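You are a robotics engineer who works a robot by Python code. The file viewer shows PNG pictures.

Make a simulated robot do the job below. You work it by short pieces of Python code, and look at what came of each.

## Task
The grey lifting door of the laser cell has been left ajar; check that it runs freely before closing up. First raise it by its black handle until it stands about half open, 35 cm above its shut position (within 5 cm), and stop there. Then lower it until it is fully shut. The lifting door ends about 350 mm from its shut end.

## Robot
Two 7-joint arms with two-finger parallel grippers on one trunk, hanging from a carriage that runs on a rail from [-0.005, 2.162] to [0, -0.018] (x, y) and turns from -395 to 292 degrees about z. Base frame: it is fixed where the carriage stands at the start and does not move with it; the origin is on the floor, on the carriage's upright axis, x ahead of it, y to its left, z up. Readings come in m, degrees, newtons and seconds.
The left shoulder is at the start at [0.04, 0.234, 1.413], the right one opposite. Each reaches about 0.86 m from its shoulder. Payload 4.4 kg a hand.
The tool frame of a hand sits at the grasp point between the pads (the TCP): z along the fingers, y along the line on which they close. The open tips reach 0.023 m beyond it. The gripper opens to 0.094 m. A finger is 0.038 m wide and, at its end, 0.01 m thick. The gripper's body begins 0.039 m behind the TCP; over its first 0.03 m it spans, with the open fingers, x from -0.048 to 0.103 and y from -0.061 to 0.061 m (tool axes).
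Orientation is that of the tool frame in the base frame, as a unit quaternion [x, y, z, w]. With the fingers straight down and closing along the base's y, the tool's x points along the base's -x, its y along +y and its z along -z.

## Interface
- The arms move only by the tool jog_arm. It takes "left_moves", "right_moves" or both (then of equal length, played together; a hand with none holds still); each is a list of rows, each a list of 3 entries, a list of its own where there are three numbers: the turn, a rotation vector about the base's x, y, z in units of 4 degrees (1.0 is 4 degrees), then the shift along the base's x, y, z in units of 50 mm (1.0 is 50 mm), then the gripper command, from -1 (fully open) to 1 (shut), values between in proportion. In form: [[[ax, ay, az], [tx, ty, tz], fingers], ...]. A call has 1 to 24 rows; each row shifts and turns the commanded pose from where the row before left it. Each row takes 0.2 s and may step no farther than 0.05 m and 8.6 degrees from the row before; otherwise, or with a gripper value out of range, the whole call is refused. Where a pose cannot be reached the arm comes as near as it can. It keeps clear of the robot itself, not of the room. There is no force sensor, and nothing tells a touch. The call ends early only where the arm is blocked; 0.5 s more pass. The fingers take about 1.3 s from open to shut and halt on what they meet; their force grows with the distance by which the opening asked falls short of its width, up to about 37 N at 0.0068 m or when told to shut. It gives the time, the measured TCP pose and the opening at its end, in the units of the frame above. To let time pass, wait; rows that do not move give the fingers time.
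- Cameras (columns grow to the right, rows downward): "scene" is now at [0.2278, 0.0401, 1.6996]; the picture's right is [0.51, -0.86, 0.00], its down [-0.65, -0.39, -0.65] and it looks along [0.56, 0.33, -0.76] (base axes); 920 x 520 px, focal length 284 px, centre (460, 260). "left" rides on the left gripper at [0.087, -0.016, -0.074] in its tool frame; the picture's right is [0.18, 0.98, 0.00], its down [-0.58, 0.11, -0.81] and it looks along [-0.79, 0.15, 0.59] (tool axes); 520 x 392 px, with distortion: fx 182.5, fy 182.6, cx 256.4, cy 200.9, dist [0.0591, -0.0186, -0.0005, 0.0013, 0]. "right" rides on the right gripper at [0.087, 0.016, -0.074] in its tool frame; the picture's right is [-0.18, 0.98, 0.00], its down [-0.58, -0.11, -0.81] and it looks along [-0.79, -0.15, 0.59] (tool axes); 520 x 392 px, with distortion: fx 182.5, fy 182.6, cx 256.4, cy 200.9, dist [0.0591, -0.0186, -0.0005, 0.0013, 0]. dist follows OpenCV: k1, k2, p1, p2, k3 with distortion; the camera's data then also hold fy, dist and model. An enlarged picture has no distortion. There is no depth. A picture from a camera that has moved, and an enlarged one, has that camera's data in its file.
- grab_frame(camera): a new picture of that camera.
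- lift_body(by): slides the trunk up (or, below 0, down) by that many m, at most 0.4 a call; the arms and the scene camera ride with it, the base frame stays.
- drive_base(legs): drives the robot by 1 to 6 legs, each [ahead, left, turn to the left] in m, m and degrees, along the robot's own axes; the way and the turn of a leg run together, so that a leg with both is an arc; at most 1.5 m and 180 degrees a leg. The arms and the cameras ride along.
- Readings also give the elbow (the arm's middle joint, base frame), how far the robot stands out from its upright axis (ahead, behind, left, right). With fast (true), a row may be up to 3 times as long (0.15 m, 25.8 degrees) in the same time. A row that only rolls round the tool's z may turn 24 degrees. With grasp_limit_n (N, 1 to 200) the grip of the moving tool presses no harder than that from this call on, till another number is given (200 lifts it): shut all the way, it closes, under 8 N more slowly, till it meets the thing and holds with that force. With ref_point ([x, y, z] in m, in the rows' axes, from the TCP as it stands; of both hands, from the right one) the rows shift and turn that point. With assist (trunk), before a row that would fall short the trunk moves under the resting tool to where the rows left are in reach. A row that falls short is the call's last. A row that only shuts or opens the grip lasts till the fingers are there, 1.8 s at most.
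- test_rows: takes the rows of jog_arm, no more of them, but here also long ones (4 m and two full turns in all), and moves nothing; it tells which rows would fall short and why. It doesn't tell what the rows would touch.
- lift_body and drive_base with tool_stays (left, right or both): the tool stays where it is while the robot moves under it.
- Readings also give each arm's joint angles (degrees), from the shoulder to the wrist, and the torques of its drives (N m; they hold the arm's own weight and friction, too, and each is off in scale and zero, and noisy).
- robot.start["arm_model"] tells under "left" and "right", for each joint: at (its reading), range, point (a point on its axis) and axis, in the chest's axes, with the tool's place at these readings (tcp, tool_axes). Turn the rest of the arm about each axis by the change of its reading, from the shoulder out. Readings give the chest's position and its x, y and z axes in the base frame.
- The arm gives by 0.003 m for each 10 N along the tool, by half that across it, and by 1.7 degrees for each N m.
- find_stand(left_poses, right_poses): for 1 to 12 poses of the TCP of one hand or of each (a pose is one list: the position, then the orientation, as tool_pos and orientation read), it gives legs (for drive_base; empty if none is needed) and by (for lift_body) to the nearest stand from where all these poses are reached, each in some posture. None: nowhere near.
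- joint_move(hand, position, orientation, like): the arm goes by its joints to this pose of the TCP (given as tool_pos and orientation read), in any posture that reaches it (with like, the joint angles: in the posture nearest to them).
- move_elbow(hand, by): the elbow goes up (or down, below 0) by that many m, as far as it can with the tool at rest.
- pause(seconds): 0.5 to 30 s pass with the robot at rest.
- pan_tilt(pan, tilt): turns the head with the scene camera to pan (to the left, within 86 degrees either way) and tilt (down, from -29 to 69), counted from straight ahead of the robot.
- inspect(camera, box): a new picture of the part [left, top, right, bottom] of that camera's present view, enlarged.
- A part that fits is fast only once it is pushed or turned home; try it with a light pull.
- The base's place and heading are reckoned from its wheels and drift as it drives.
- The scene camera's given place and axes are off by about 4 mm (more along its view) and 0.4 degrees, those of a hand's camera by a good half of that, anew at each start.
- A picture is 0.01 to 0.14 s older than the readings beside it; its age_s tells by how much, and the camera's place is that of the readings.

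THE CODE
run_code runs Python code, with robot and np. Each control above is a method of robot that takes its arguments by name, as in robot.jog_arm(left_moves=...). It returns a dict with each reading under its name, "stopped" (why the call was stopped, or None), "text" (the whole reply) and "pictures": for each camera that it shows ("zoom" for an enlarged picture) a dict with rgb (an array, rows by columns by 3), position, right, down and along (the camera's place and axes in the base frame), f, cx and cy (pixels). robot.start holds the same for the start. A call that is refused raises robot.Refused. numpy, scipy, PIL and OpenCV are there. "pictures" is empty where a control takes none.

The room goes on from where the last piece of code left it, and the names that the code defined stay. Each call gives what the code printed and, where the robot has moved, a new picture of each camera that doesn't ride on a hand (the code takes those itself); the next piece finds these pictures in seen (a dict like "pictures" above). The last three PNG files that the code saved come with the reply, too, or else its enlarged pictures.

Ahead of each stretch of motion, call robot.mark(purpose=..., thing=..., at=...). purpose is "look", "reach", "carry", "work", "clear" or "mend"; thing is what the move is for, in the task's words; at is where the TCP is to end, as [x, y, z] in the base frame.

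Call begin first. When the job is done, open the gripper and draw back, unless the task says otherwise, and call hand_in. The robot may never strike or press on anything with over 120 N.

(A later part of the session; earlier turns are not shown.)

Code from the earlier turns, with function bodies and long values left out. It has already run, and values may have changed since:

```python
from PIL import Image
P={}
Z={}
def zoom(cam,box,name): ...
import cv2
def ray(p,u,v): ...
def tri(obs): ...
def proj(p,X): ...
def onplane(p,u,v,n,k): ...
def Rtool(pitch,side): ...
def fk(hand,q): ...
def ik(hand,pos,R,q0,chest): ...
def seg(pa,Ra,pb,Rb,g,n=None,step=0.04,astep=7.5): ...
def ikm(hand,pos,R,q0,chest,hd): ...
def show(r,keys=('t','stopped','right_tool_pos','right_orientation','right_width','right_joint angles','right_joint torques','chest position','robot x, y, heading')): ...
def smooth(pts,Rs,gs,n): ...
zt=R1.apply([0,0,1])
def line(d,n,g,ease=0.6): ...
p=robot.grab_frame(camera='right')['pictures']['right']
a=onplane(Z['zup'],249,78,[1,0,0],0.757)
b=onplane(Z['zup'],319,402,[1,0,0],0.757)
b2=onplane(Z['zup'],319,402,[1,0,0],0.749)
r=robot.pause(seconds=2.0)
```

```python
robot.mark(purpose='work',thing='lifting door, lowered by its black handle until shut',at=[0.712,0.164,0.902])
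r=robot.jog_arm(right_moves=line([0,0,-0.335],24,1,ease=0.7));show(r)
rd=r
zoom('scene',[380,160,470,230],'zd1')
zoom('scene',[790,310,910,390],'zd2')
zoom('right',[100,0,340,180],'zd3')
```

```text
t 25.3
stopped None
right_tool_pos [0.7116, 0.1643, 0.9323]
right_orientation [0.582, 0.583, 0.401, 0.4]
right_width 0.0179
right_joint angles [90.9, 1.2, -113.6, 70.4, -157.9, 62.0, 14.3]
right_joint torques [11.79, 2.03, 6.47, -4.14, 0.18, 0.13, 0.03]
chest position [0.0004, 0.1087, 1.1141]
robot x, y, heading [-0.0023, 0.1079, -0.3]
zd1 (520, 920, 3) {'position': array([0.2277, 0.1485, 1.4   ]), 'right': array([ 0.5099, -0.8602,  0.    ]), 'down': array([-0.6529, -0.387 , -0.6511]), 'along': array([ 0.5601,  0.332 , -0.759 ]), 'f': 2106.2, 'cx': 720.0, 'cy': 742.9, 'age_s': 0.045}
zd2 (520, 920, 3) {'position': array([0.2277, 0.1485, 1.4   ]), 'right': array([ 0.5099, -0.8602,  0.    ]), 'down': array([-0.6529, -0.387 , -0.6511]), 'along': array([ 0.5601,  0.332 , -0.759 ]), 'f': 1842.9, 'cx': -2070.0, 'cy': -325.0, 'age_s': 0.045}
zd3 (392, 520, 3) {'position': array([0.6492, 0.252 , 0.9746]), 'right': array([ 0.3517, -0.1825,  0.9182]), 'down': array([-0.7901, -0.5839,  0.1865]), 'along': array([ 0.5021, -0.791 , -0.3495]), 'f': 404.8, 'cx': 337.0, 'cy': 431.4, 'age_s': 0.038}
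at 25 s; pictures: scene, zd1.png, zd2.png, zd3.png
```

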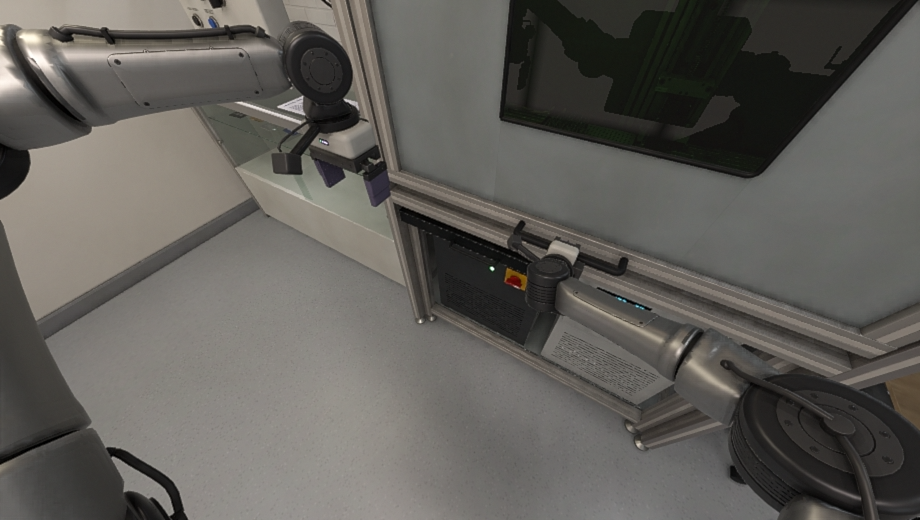

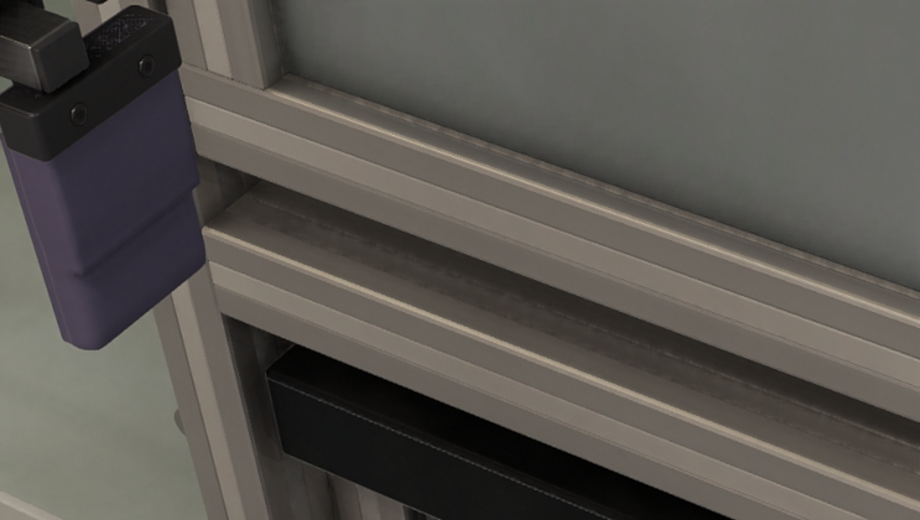

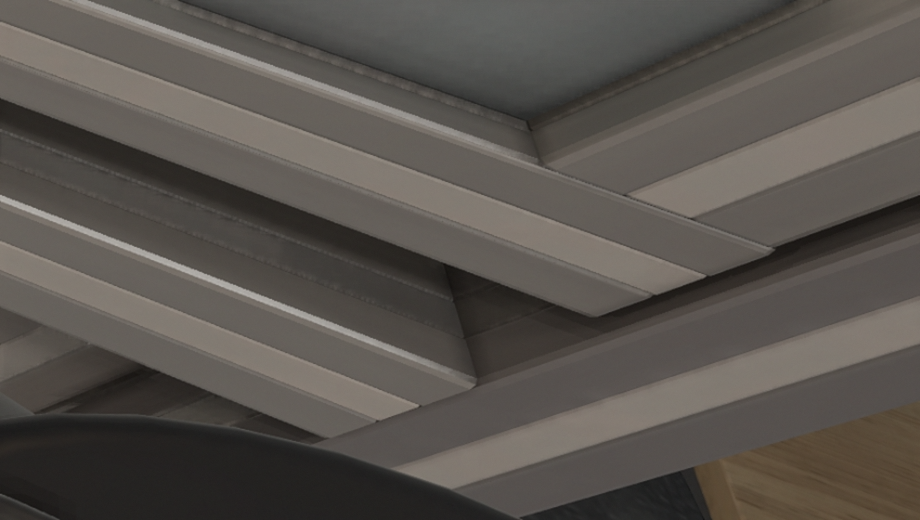

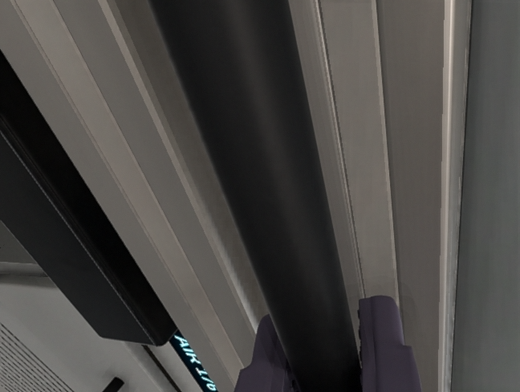

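```python
print(rd['text'])
r=robot.grab_frame(camera='scene');print(r['text'])
for x in (0.757,):
    print('door bot R',onplane(Z['zd2'],596,317,[1,0,0],x),'door top',onplane(Z['zd2'],776,249,[1,0,0],x))
    print('door bot L',onplane(Z['zd1'],197,152,[1,0,0],x))
for x in (0.75,0.754,0.757):
    print('sill',x,onplane(Z['zd2'],476,385,[1,0,0],x),onplane(Z['zd2'],328,439,[1,0,0],x),onplane(Z['zd1'],204,229,[1,0,0],x),onplane(Z['zd1'],221,310,[1,0,0],x))
print('sill edge hand cam',[onplane(Z['zd3'],*uv,[1,0,0],x) for uv in [(99,0),(205,230)] for x in (0.75,0.758)])
print('sill bottom hand cam',[onplane(Z['zd3'],*uv,[1,0,0],x) for uv in [(0,52),(150,292)] for x in (0.75,0.758)])
print('door top hand cam',onplane(Z['zd3'],447,100,[1,0,0],0.758))
```

```text
t: 25.3
left_tool_pos: [0.4822, 0.4993, 1.1431]
left_orientation: [0.001, 1.0, -0.001, 0.001]
left_width: 0.0941
left_joint angles: [-29.2, 127.9, 35.2, 98.0, 122.2, -85.5, 27.6]
left_joint torques: [12.1, 6.29, 6.32, -1.69, 0.27, -0.08, 0.23]
left_elbow: [0.1827, 0.6245, 1.3134]
right_tool_pos: [0.7116, 0.1643, 0.9323]
right_orientation: [0.582, 0.583, 0.401, 0.4]
right_width: 0.0179
right_joint angles: [90.9, 1.2, -113.6, 70.4, -157.9, 62.0, 14.3]
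right_joint torques: [11.79, 2.03, 6.47, -4.14, 0.18, 0.13, 0.03]
right_elbow: [0.4124, -0.1034, 1.1095]
right joints allow a turn about the tool's z of: [160.0, -210.0]
trunk travel left (down, up): [-0.249, 0.521]
robot x, y, heading: [-0.0023, 0.1079, -0.3]
stands out: [0.741, 0.094, 0.602, 0.302]
chest position: [0.0004, 0.1087, 1.1141]
chest axes: [[1.0, 0.0001, -0.0001], [-0.0001, 1.0, 0.0], [0.0001, 0.0, 1.0]]
head pan, tilt: [30.7, 49.4]
taken
door bot R [ 0.757  -0.3694  0.9125] door top [ 0.757  -0.3682  0.9551]
door bot L [0.757  0.71   0.9053]
sill 0.75 [ 0.75   -0.3699  0.8793] [ 0.75  -0.371  0.836] [0.75   0.7083 0.8727] [0.75   0.7089 0.8306]
sill 0.754 [ 0.754  -0.3739  0.8753] [ 0.754  -0.3749  0.8317] [0.754  0.7126 0.8687] [0.754  0.7132 0.8263]
sill 0.757 [ 0.757  -0.3769  0.8723] [ 0.757  -0.3779  0.8285] [0.757  0.7158 0.8657] [0.757  0.7164 0.823 ]
sill edge hand cam [array([0.75  , 0.2466, 0.8782]), array([0.758 , 0.2461, 0.8705]), array([0.75  , 0.195 , 0.8788]), array([0.758 , 0.1905, 0.8712])]
sill bottom hand cam [array([0.75  , 0.2423, 0.8378]), array([0.758 , 0.2415, 0.827 ]), array([0.75  , 0.1687, 0.8365]), array([0.758 , 0.1621, 0.8256])]
door top hand cam [0.758  0.2203 0.9525]
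at 25 s; pictures: none, as the robot has not moved
```

```python
r=robot.jog_arm(right_moves=line([0,0,-0.031],7,1,ease=0.5));show(r)
zoom('scene',[380,160,470,230],'ze1')
zoom('scene',[790,310,910,390],'ze2')
```

```text
t 27.0
stopped None
right_tool_pos [0.7121, 0.164, 0.9023]
right_orientation [0.582, 0.583, 0.401, 0.4]
right_width 0.0179
right_joint angles [87.9, 0.3, -114.6, 68.0, -160.7, 61.0, 16.1]
right_joint torques [11.44, 0.58, 5.78, -4.68, 0.46, -0.13, 0.05]
chest position [0.0002, 0.1086, 1.1142]
robot x, y, heading [-0.0024, 0.1078, -0.3]
ze1 (520, 920, 3) {'position': array([0.2275, 0.1483, 1.4   ]), 'right': array([ 0.5098, -0.8603,  0.    ]), 'down': array([-0.6531, -0.387 , -0.6509]), 'along': array([ 0.56  ,  0.3319, -0.7591]), 'f': 2106.2, 'cx': 720.0, 'cy': 742.9, 'age_s': 0.035}
ze2 (520, 920, 3) {'position': array([0.2275, 0.1483, 1.4   ]), 'right': array([ 0.5098, -0.8603,  0.    ]), 'down': array([-0.6531, -0.387 , -0.6509]), 'along': array([ 0.56  ,  0.3319, -0.7591]), 'f': 1842.9, 'cx': -2070.0, 'cy': -325.0, 'age_s': 0.035}
at 27 s; pictures: scene, ze1.png, ze2.png
```

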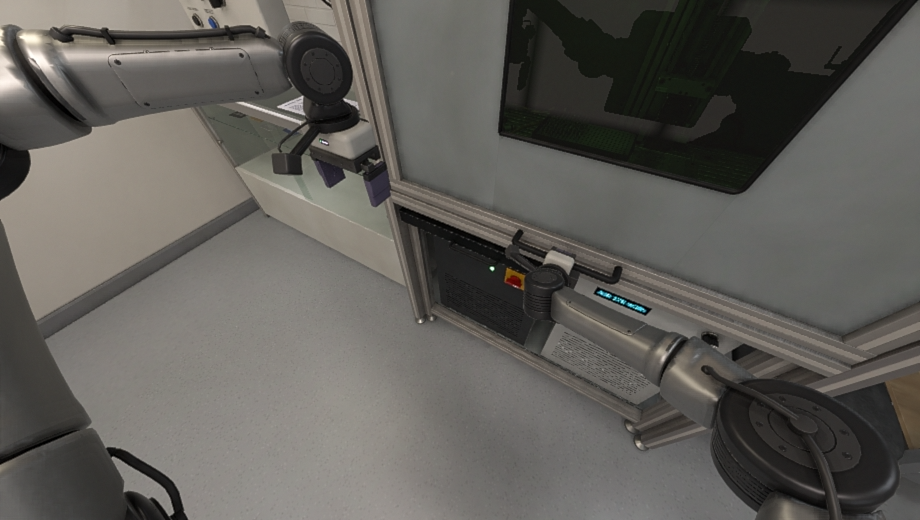

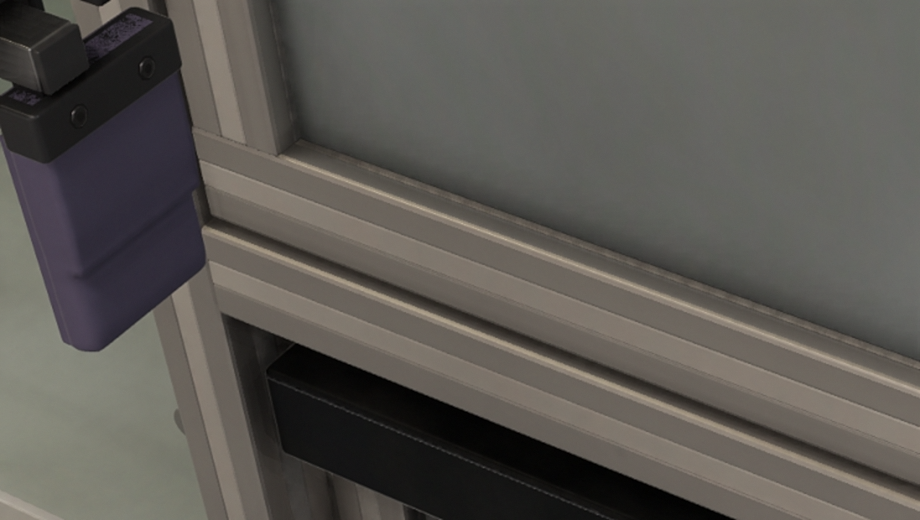

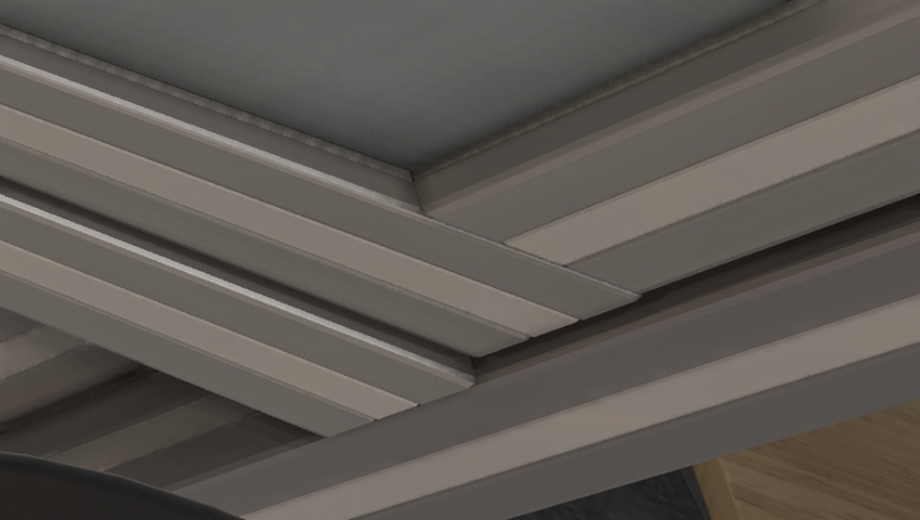

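```python
print('door bot R',onplane(Z['ze2'],482,357,[1,0,0],0.757))
r=robot.jog_arm(right_moves=line([0,0,-0.010],4,1,ease=0.0));show(r)
zoom('scene',[380,160,470,230],'zf1')
zoom('scene',[790,310,910,390],'zf2')
```

```text
door bot R [ 0.757  -0.37    0.8831]
t 28.1
stopped None
right_tool_pos [0.7128, 0.164, 0.9004]
right_orientation [0.581, 0.582, 0.402, 0.402]
right_width 0.0179
right_joint angles [87.6, 0.3, -114.6, 68.0, -161.2, 61.2, 16.4]
right_joint torques [2.89, 1.19, -1.47, -3.36, 2.27, -0.95, 0.16]
chest position [0.0008, 0.1083, 1.1144]
robot x, y, heading [-0.0024, 0.1078, -0.3]
zf1 (520, 920, 3) {'position': array([0.228 , 0.1481, 1.4003]), 'right': array([ 0.5098, -0.8603,  0.0005]), 'down': array([-0.6527, -0.3872, -0.6512]), 'along': array([ 0.5604,  0.3317, -0.7589]), 'f': 2106.2, 'cx': 720.0, 'cy': 742.9, 'age_s': 0.039}
zf2 (520, 920, 3) {'position': array([0.228 , 0.1481, 1.4003]), 'right': array([ 0.5098, -0.8603,  0.0005]), 'down': array([-0.6527, -0.3872, -0.6512]), 'along': array([ 0.5604,  0.3317, -0.7589]), 'f': 1842.9, 'cx': -2070.0, 'cy': -325.0, 'age_s': 0.039}
at 28 s; pictures: scene, zf1.png, zf2.png
```

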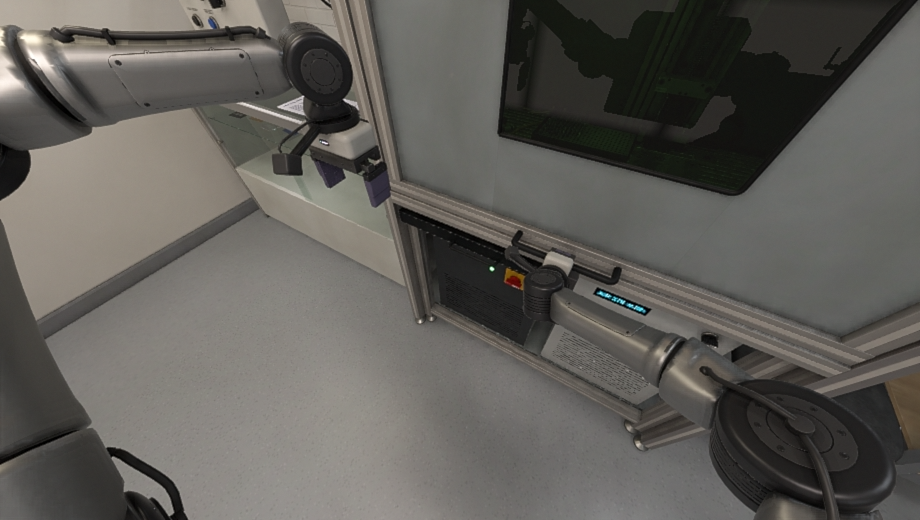

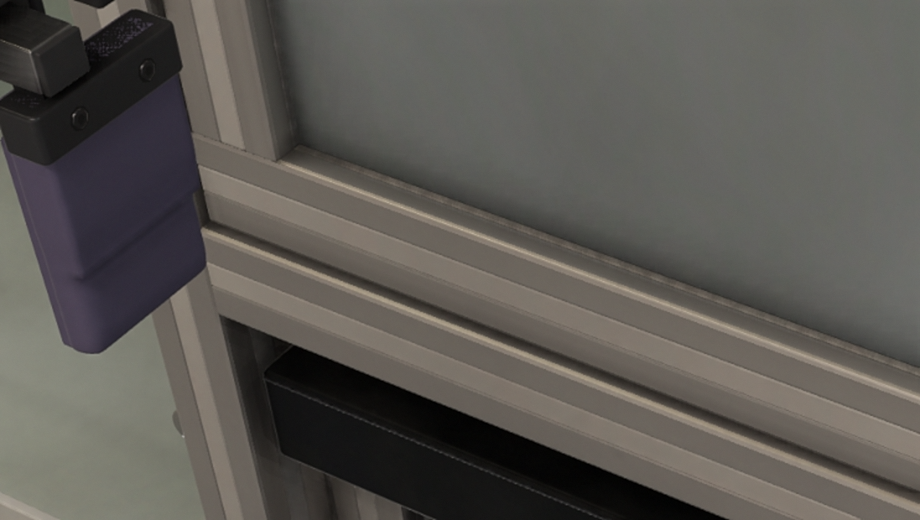

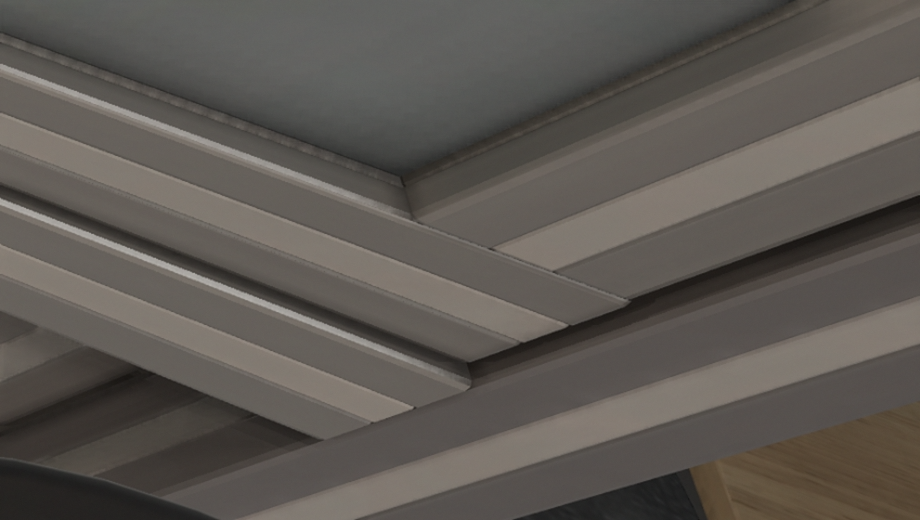

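```python
p=zoom('right',[130,0,340,160],'zf3')
def rect(p,x,name,yr=(0.02,0.26),zr=(0.80,0.96),s=4000):
    ys=np.arange(yr[1],yr[0],-1/s*4);zs=np.arange(zr[1],zr[0],-1/s)
    Y,Zz=np.meshgrid(ys,zs);X=np.stack([np.full(Y.size,x),Y.ravel(),Zz.ravel()],1)
    uv=proj(p,X).reshape(Y.shape+(2,)).astype(np.float32)
    return cv2.remap(p['rgb'],uv[...,0],uv[...,1],cv2.INTER_CUBIC)
S=robot.inspect(camera='scene',box=[420,180,540,250])['pictures']['zoom']
ims=[rect(Z['zf3'],0.754,'a'),rect(Z['zd3'],0.754,'b'),rect(Z['zr2c'],0.754,'c'),rect(P['right4'],0.754,'d')]
im=np.concatenate(ims,1).copy()
for z in np.arange(0.81,0.96,0.01):
    v=int((0.96-z)*4000);cv2.line(im,(0,v),(12,v),(255,255,0),1);cv2.putText(im,f'{z:.2f}',(14,v+4),0,0.35,(255,255,0))
Image.fromarray(im).save('rect.png')
```

```text
zf3 (392, 520, 3) {'position': array([0.6493, 0.2518, 0.9439]), 'right': array([ 0.347 , -0.1842,  0.9195]), 'down': array([-0.7913, -0.5838,  0.1817]), 'along': array([ 0.5033, -0.7908, -0.3484]), 'f': 460.8, 'cx': 312.1, 'cy': 488.8, 'age_s': 0.032}
at 28 s; pictures: zf3.png, rect.png
```

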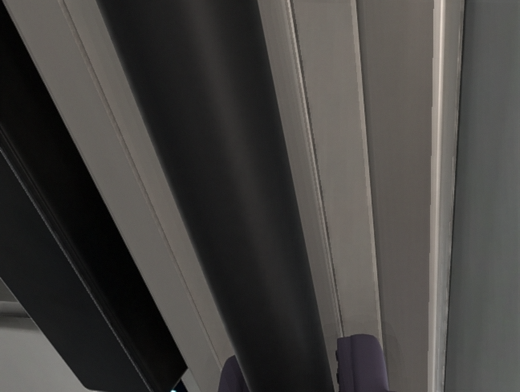

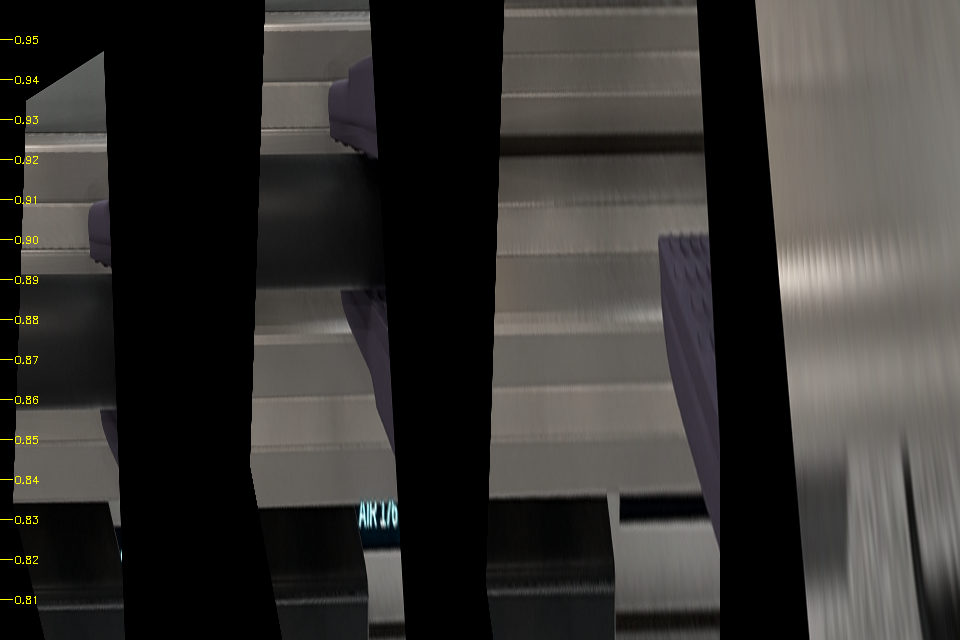

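```python
rows=[[[0,0,0],[0,0,0.004/0.05],-0.25] for _ in range(3)]+[[[0,0,0],[0,0,0],-0.25] for _ in range(2)]
back=line(-0.15*zt,10,-0.25,ease=0.7)
for i in range(4,10): back[i][2]=-1.0
rows+=back
t=robot.test_rows(right_moves=rows)['text'];print(t)
if 'every row' in t:
    robot.mark(purpose='clear',thing='black handle of the lifting door',at=[0.574,0.164,0.956])
    r=robot.jog_arm(right_moves=rows);show(r)
    zoom('scene',[380,160,470,230],'zg1')
    zoom('scene',[790,310,910,390],'zg2')
    zoom('right',[150,60,350,220],'zg3')
```

```text
every row is in reach
t 31.6
stopped None
right_tool_pos [0.5744, 0.1626, 0.9485]
right_orientation [0.586, 0.588, 0.395, 0.394]
right_width 0.094
right_joint angles [96.0, 6.4, -113.0, 101.9, -156.7, 84.8, 22.8]
right_joint torques [13.7, -0.65, 11.27, -1.27, -0.72, 0.56, 0.06]
chest position [0.0006, 0.1085, 1.1101]
robot x, y, heading [-0.0024, 0.1079, -0.3]
zg1 (520, 920, 3) {'position': array([0.2279, 0.1485, 1.3971]), 'right': array([ 0.5099, -0.8602,  0.    ]), 'down': array([-0.6528, -0.3869, -0.6513]), 'along': array([ 0.5602,  0.3321, -0.7589]), 'f': 2106.2, 'cx': 720.0, 'cy': 742.9, 'age_s': 0.035}
zg2 (520, 920, 3) {'position': array([0.2279, 0.1485, 1.3971]), 'right': array([ 0.5099, -0.8602,  0.    ]), 'down': array([-0.6528, -0.3869, -0.6513]), 'along': array([ 0.5602,  0.3321, -0.7589]), 'f': 1842.9, 'cx': -2070.0, 'cy': -325.0, 'age_s': 0.035}
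zg3 (392, 520, 3) {'position': array([0.5118, 0.2504, 0.993 ]), 'right': array([ 0.37  , -0.1831,  0.9108]), 'down': array([-0.7861, -0.5841,  0.2019]), 'along': array([ 0.495 , -0.7907, -0.3601]), 'f': 458.1, 'cx': 275.9, 'cy': 343.6, 'age_s': 0.028}
at 32 s; pictures: scene, zg1.png, zg2.png, zg3.png
```

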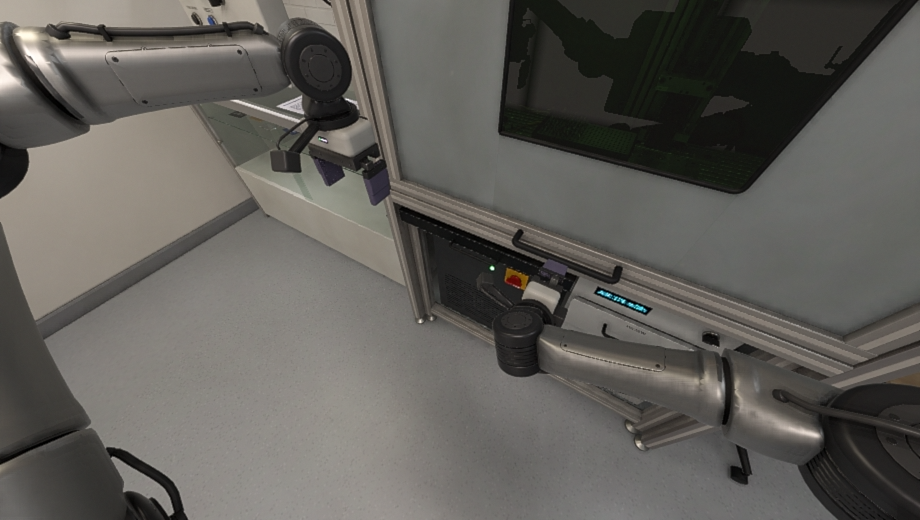

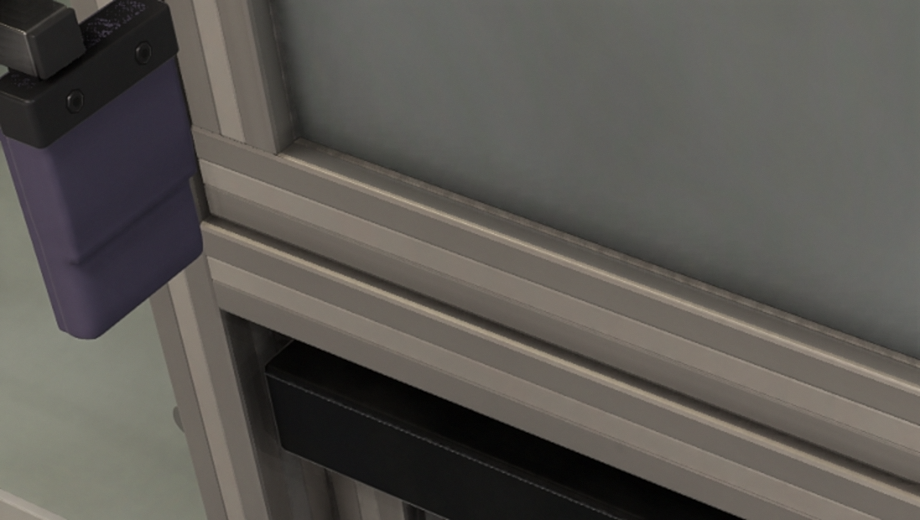

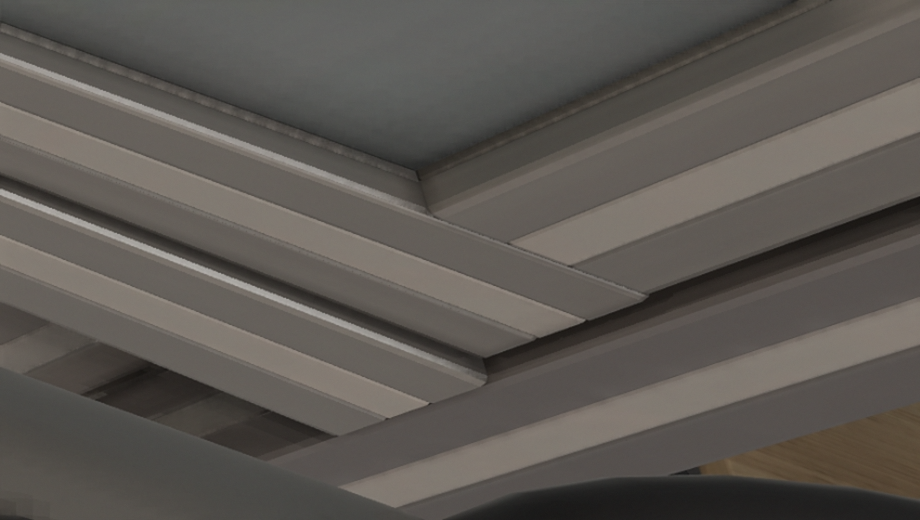

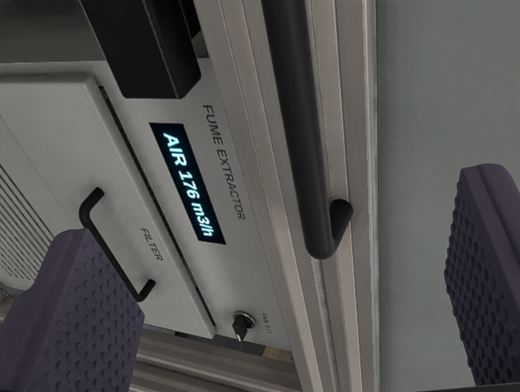

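Request:
hand_in()

```text
Handed in.
```

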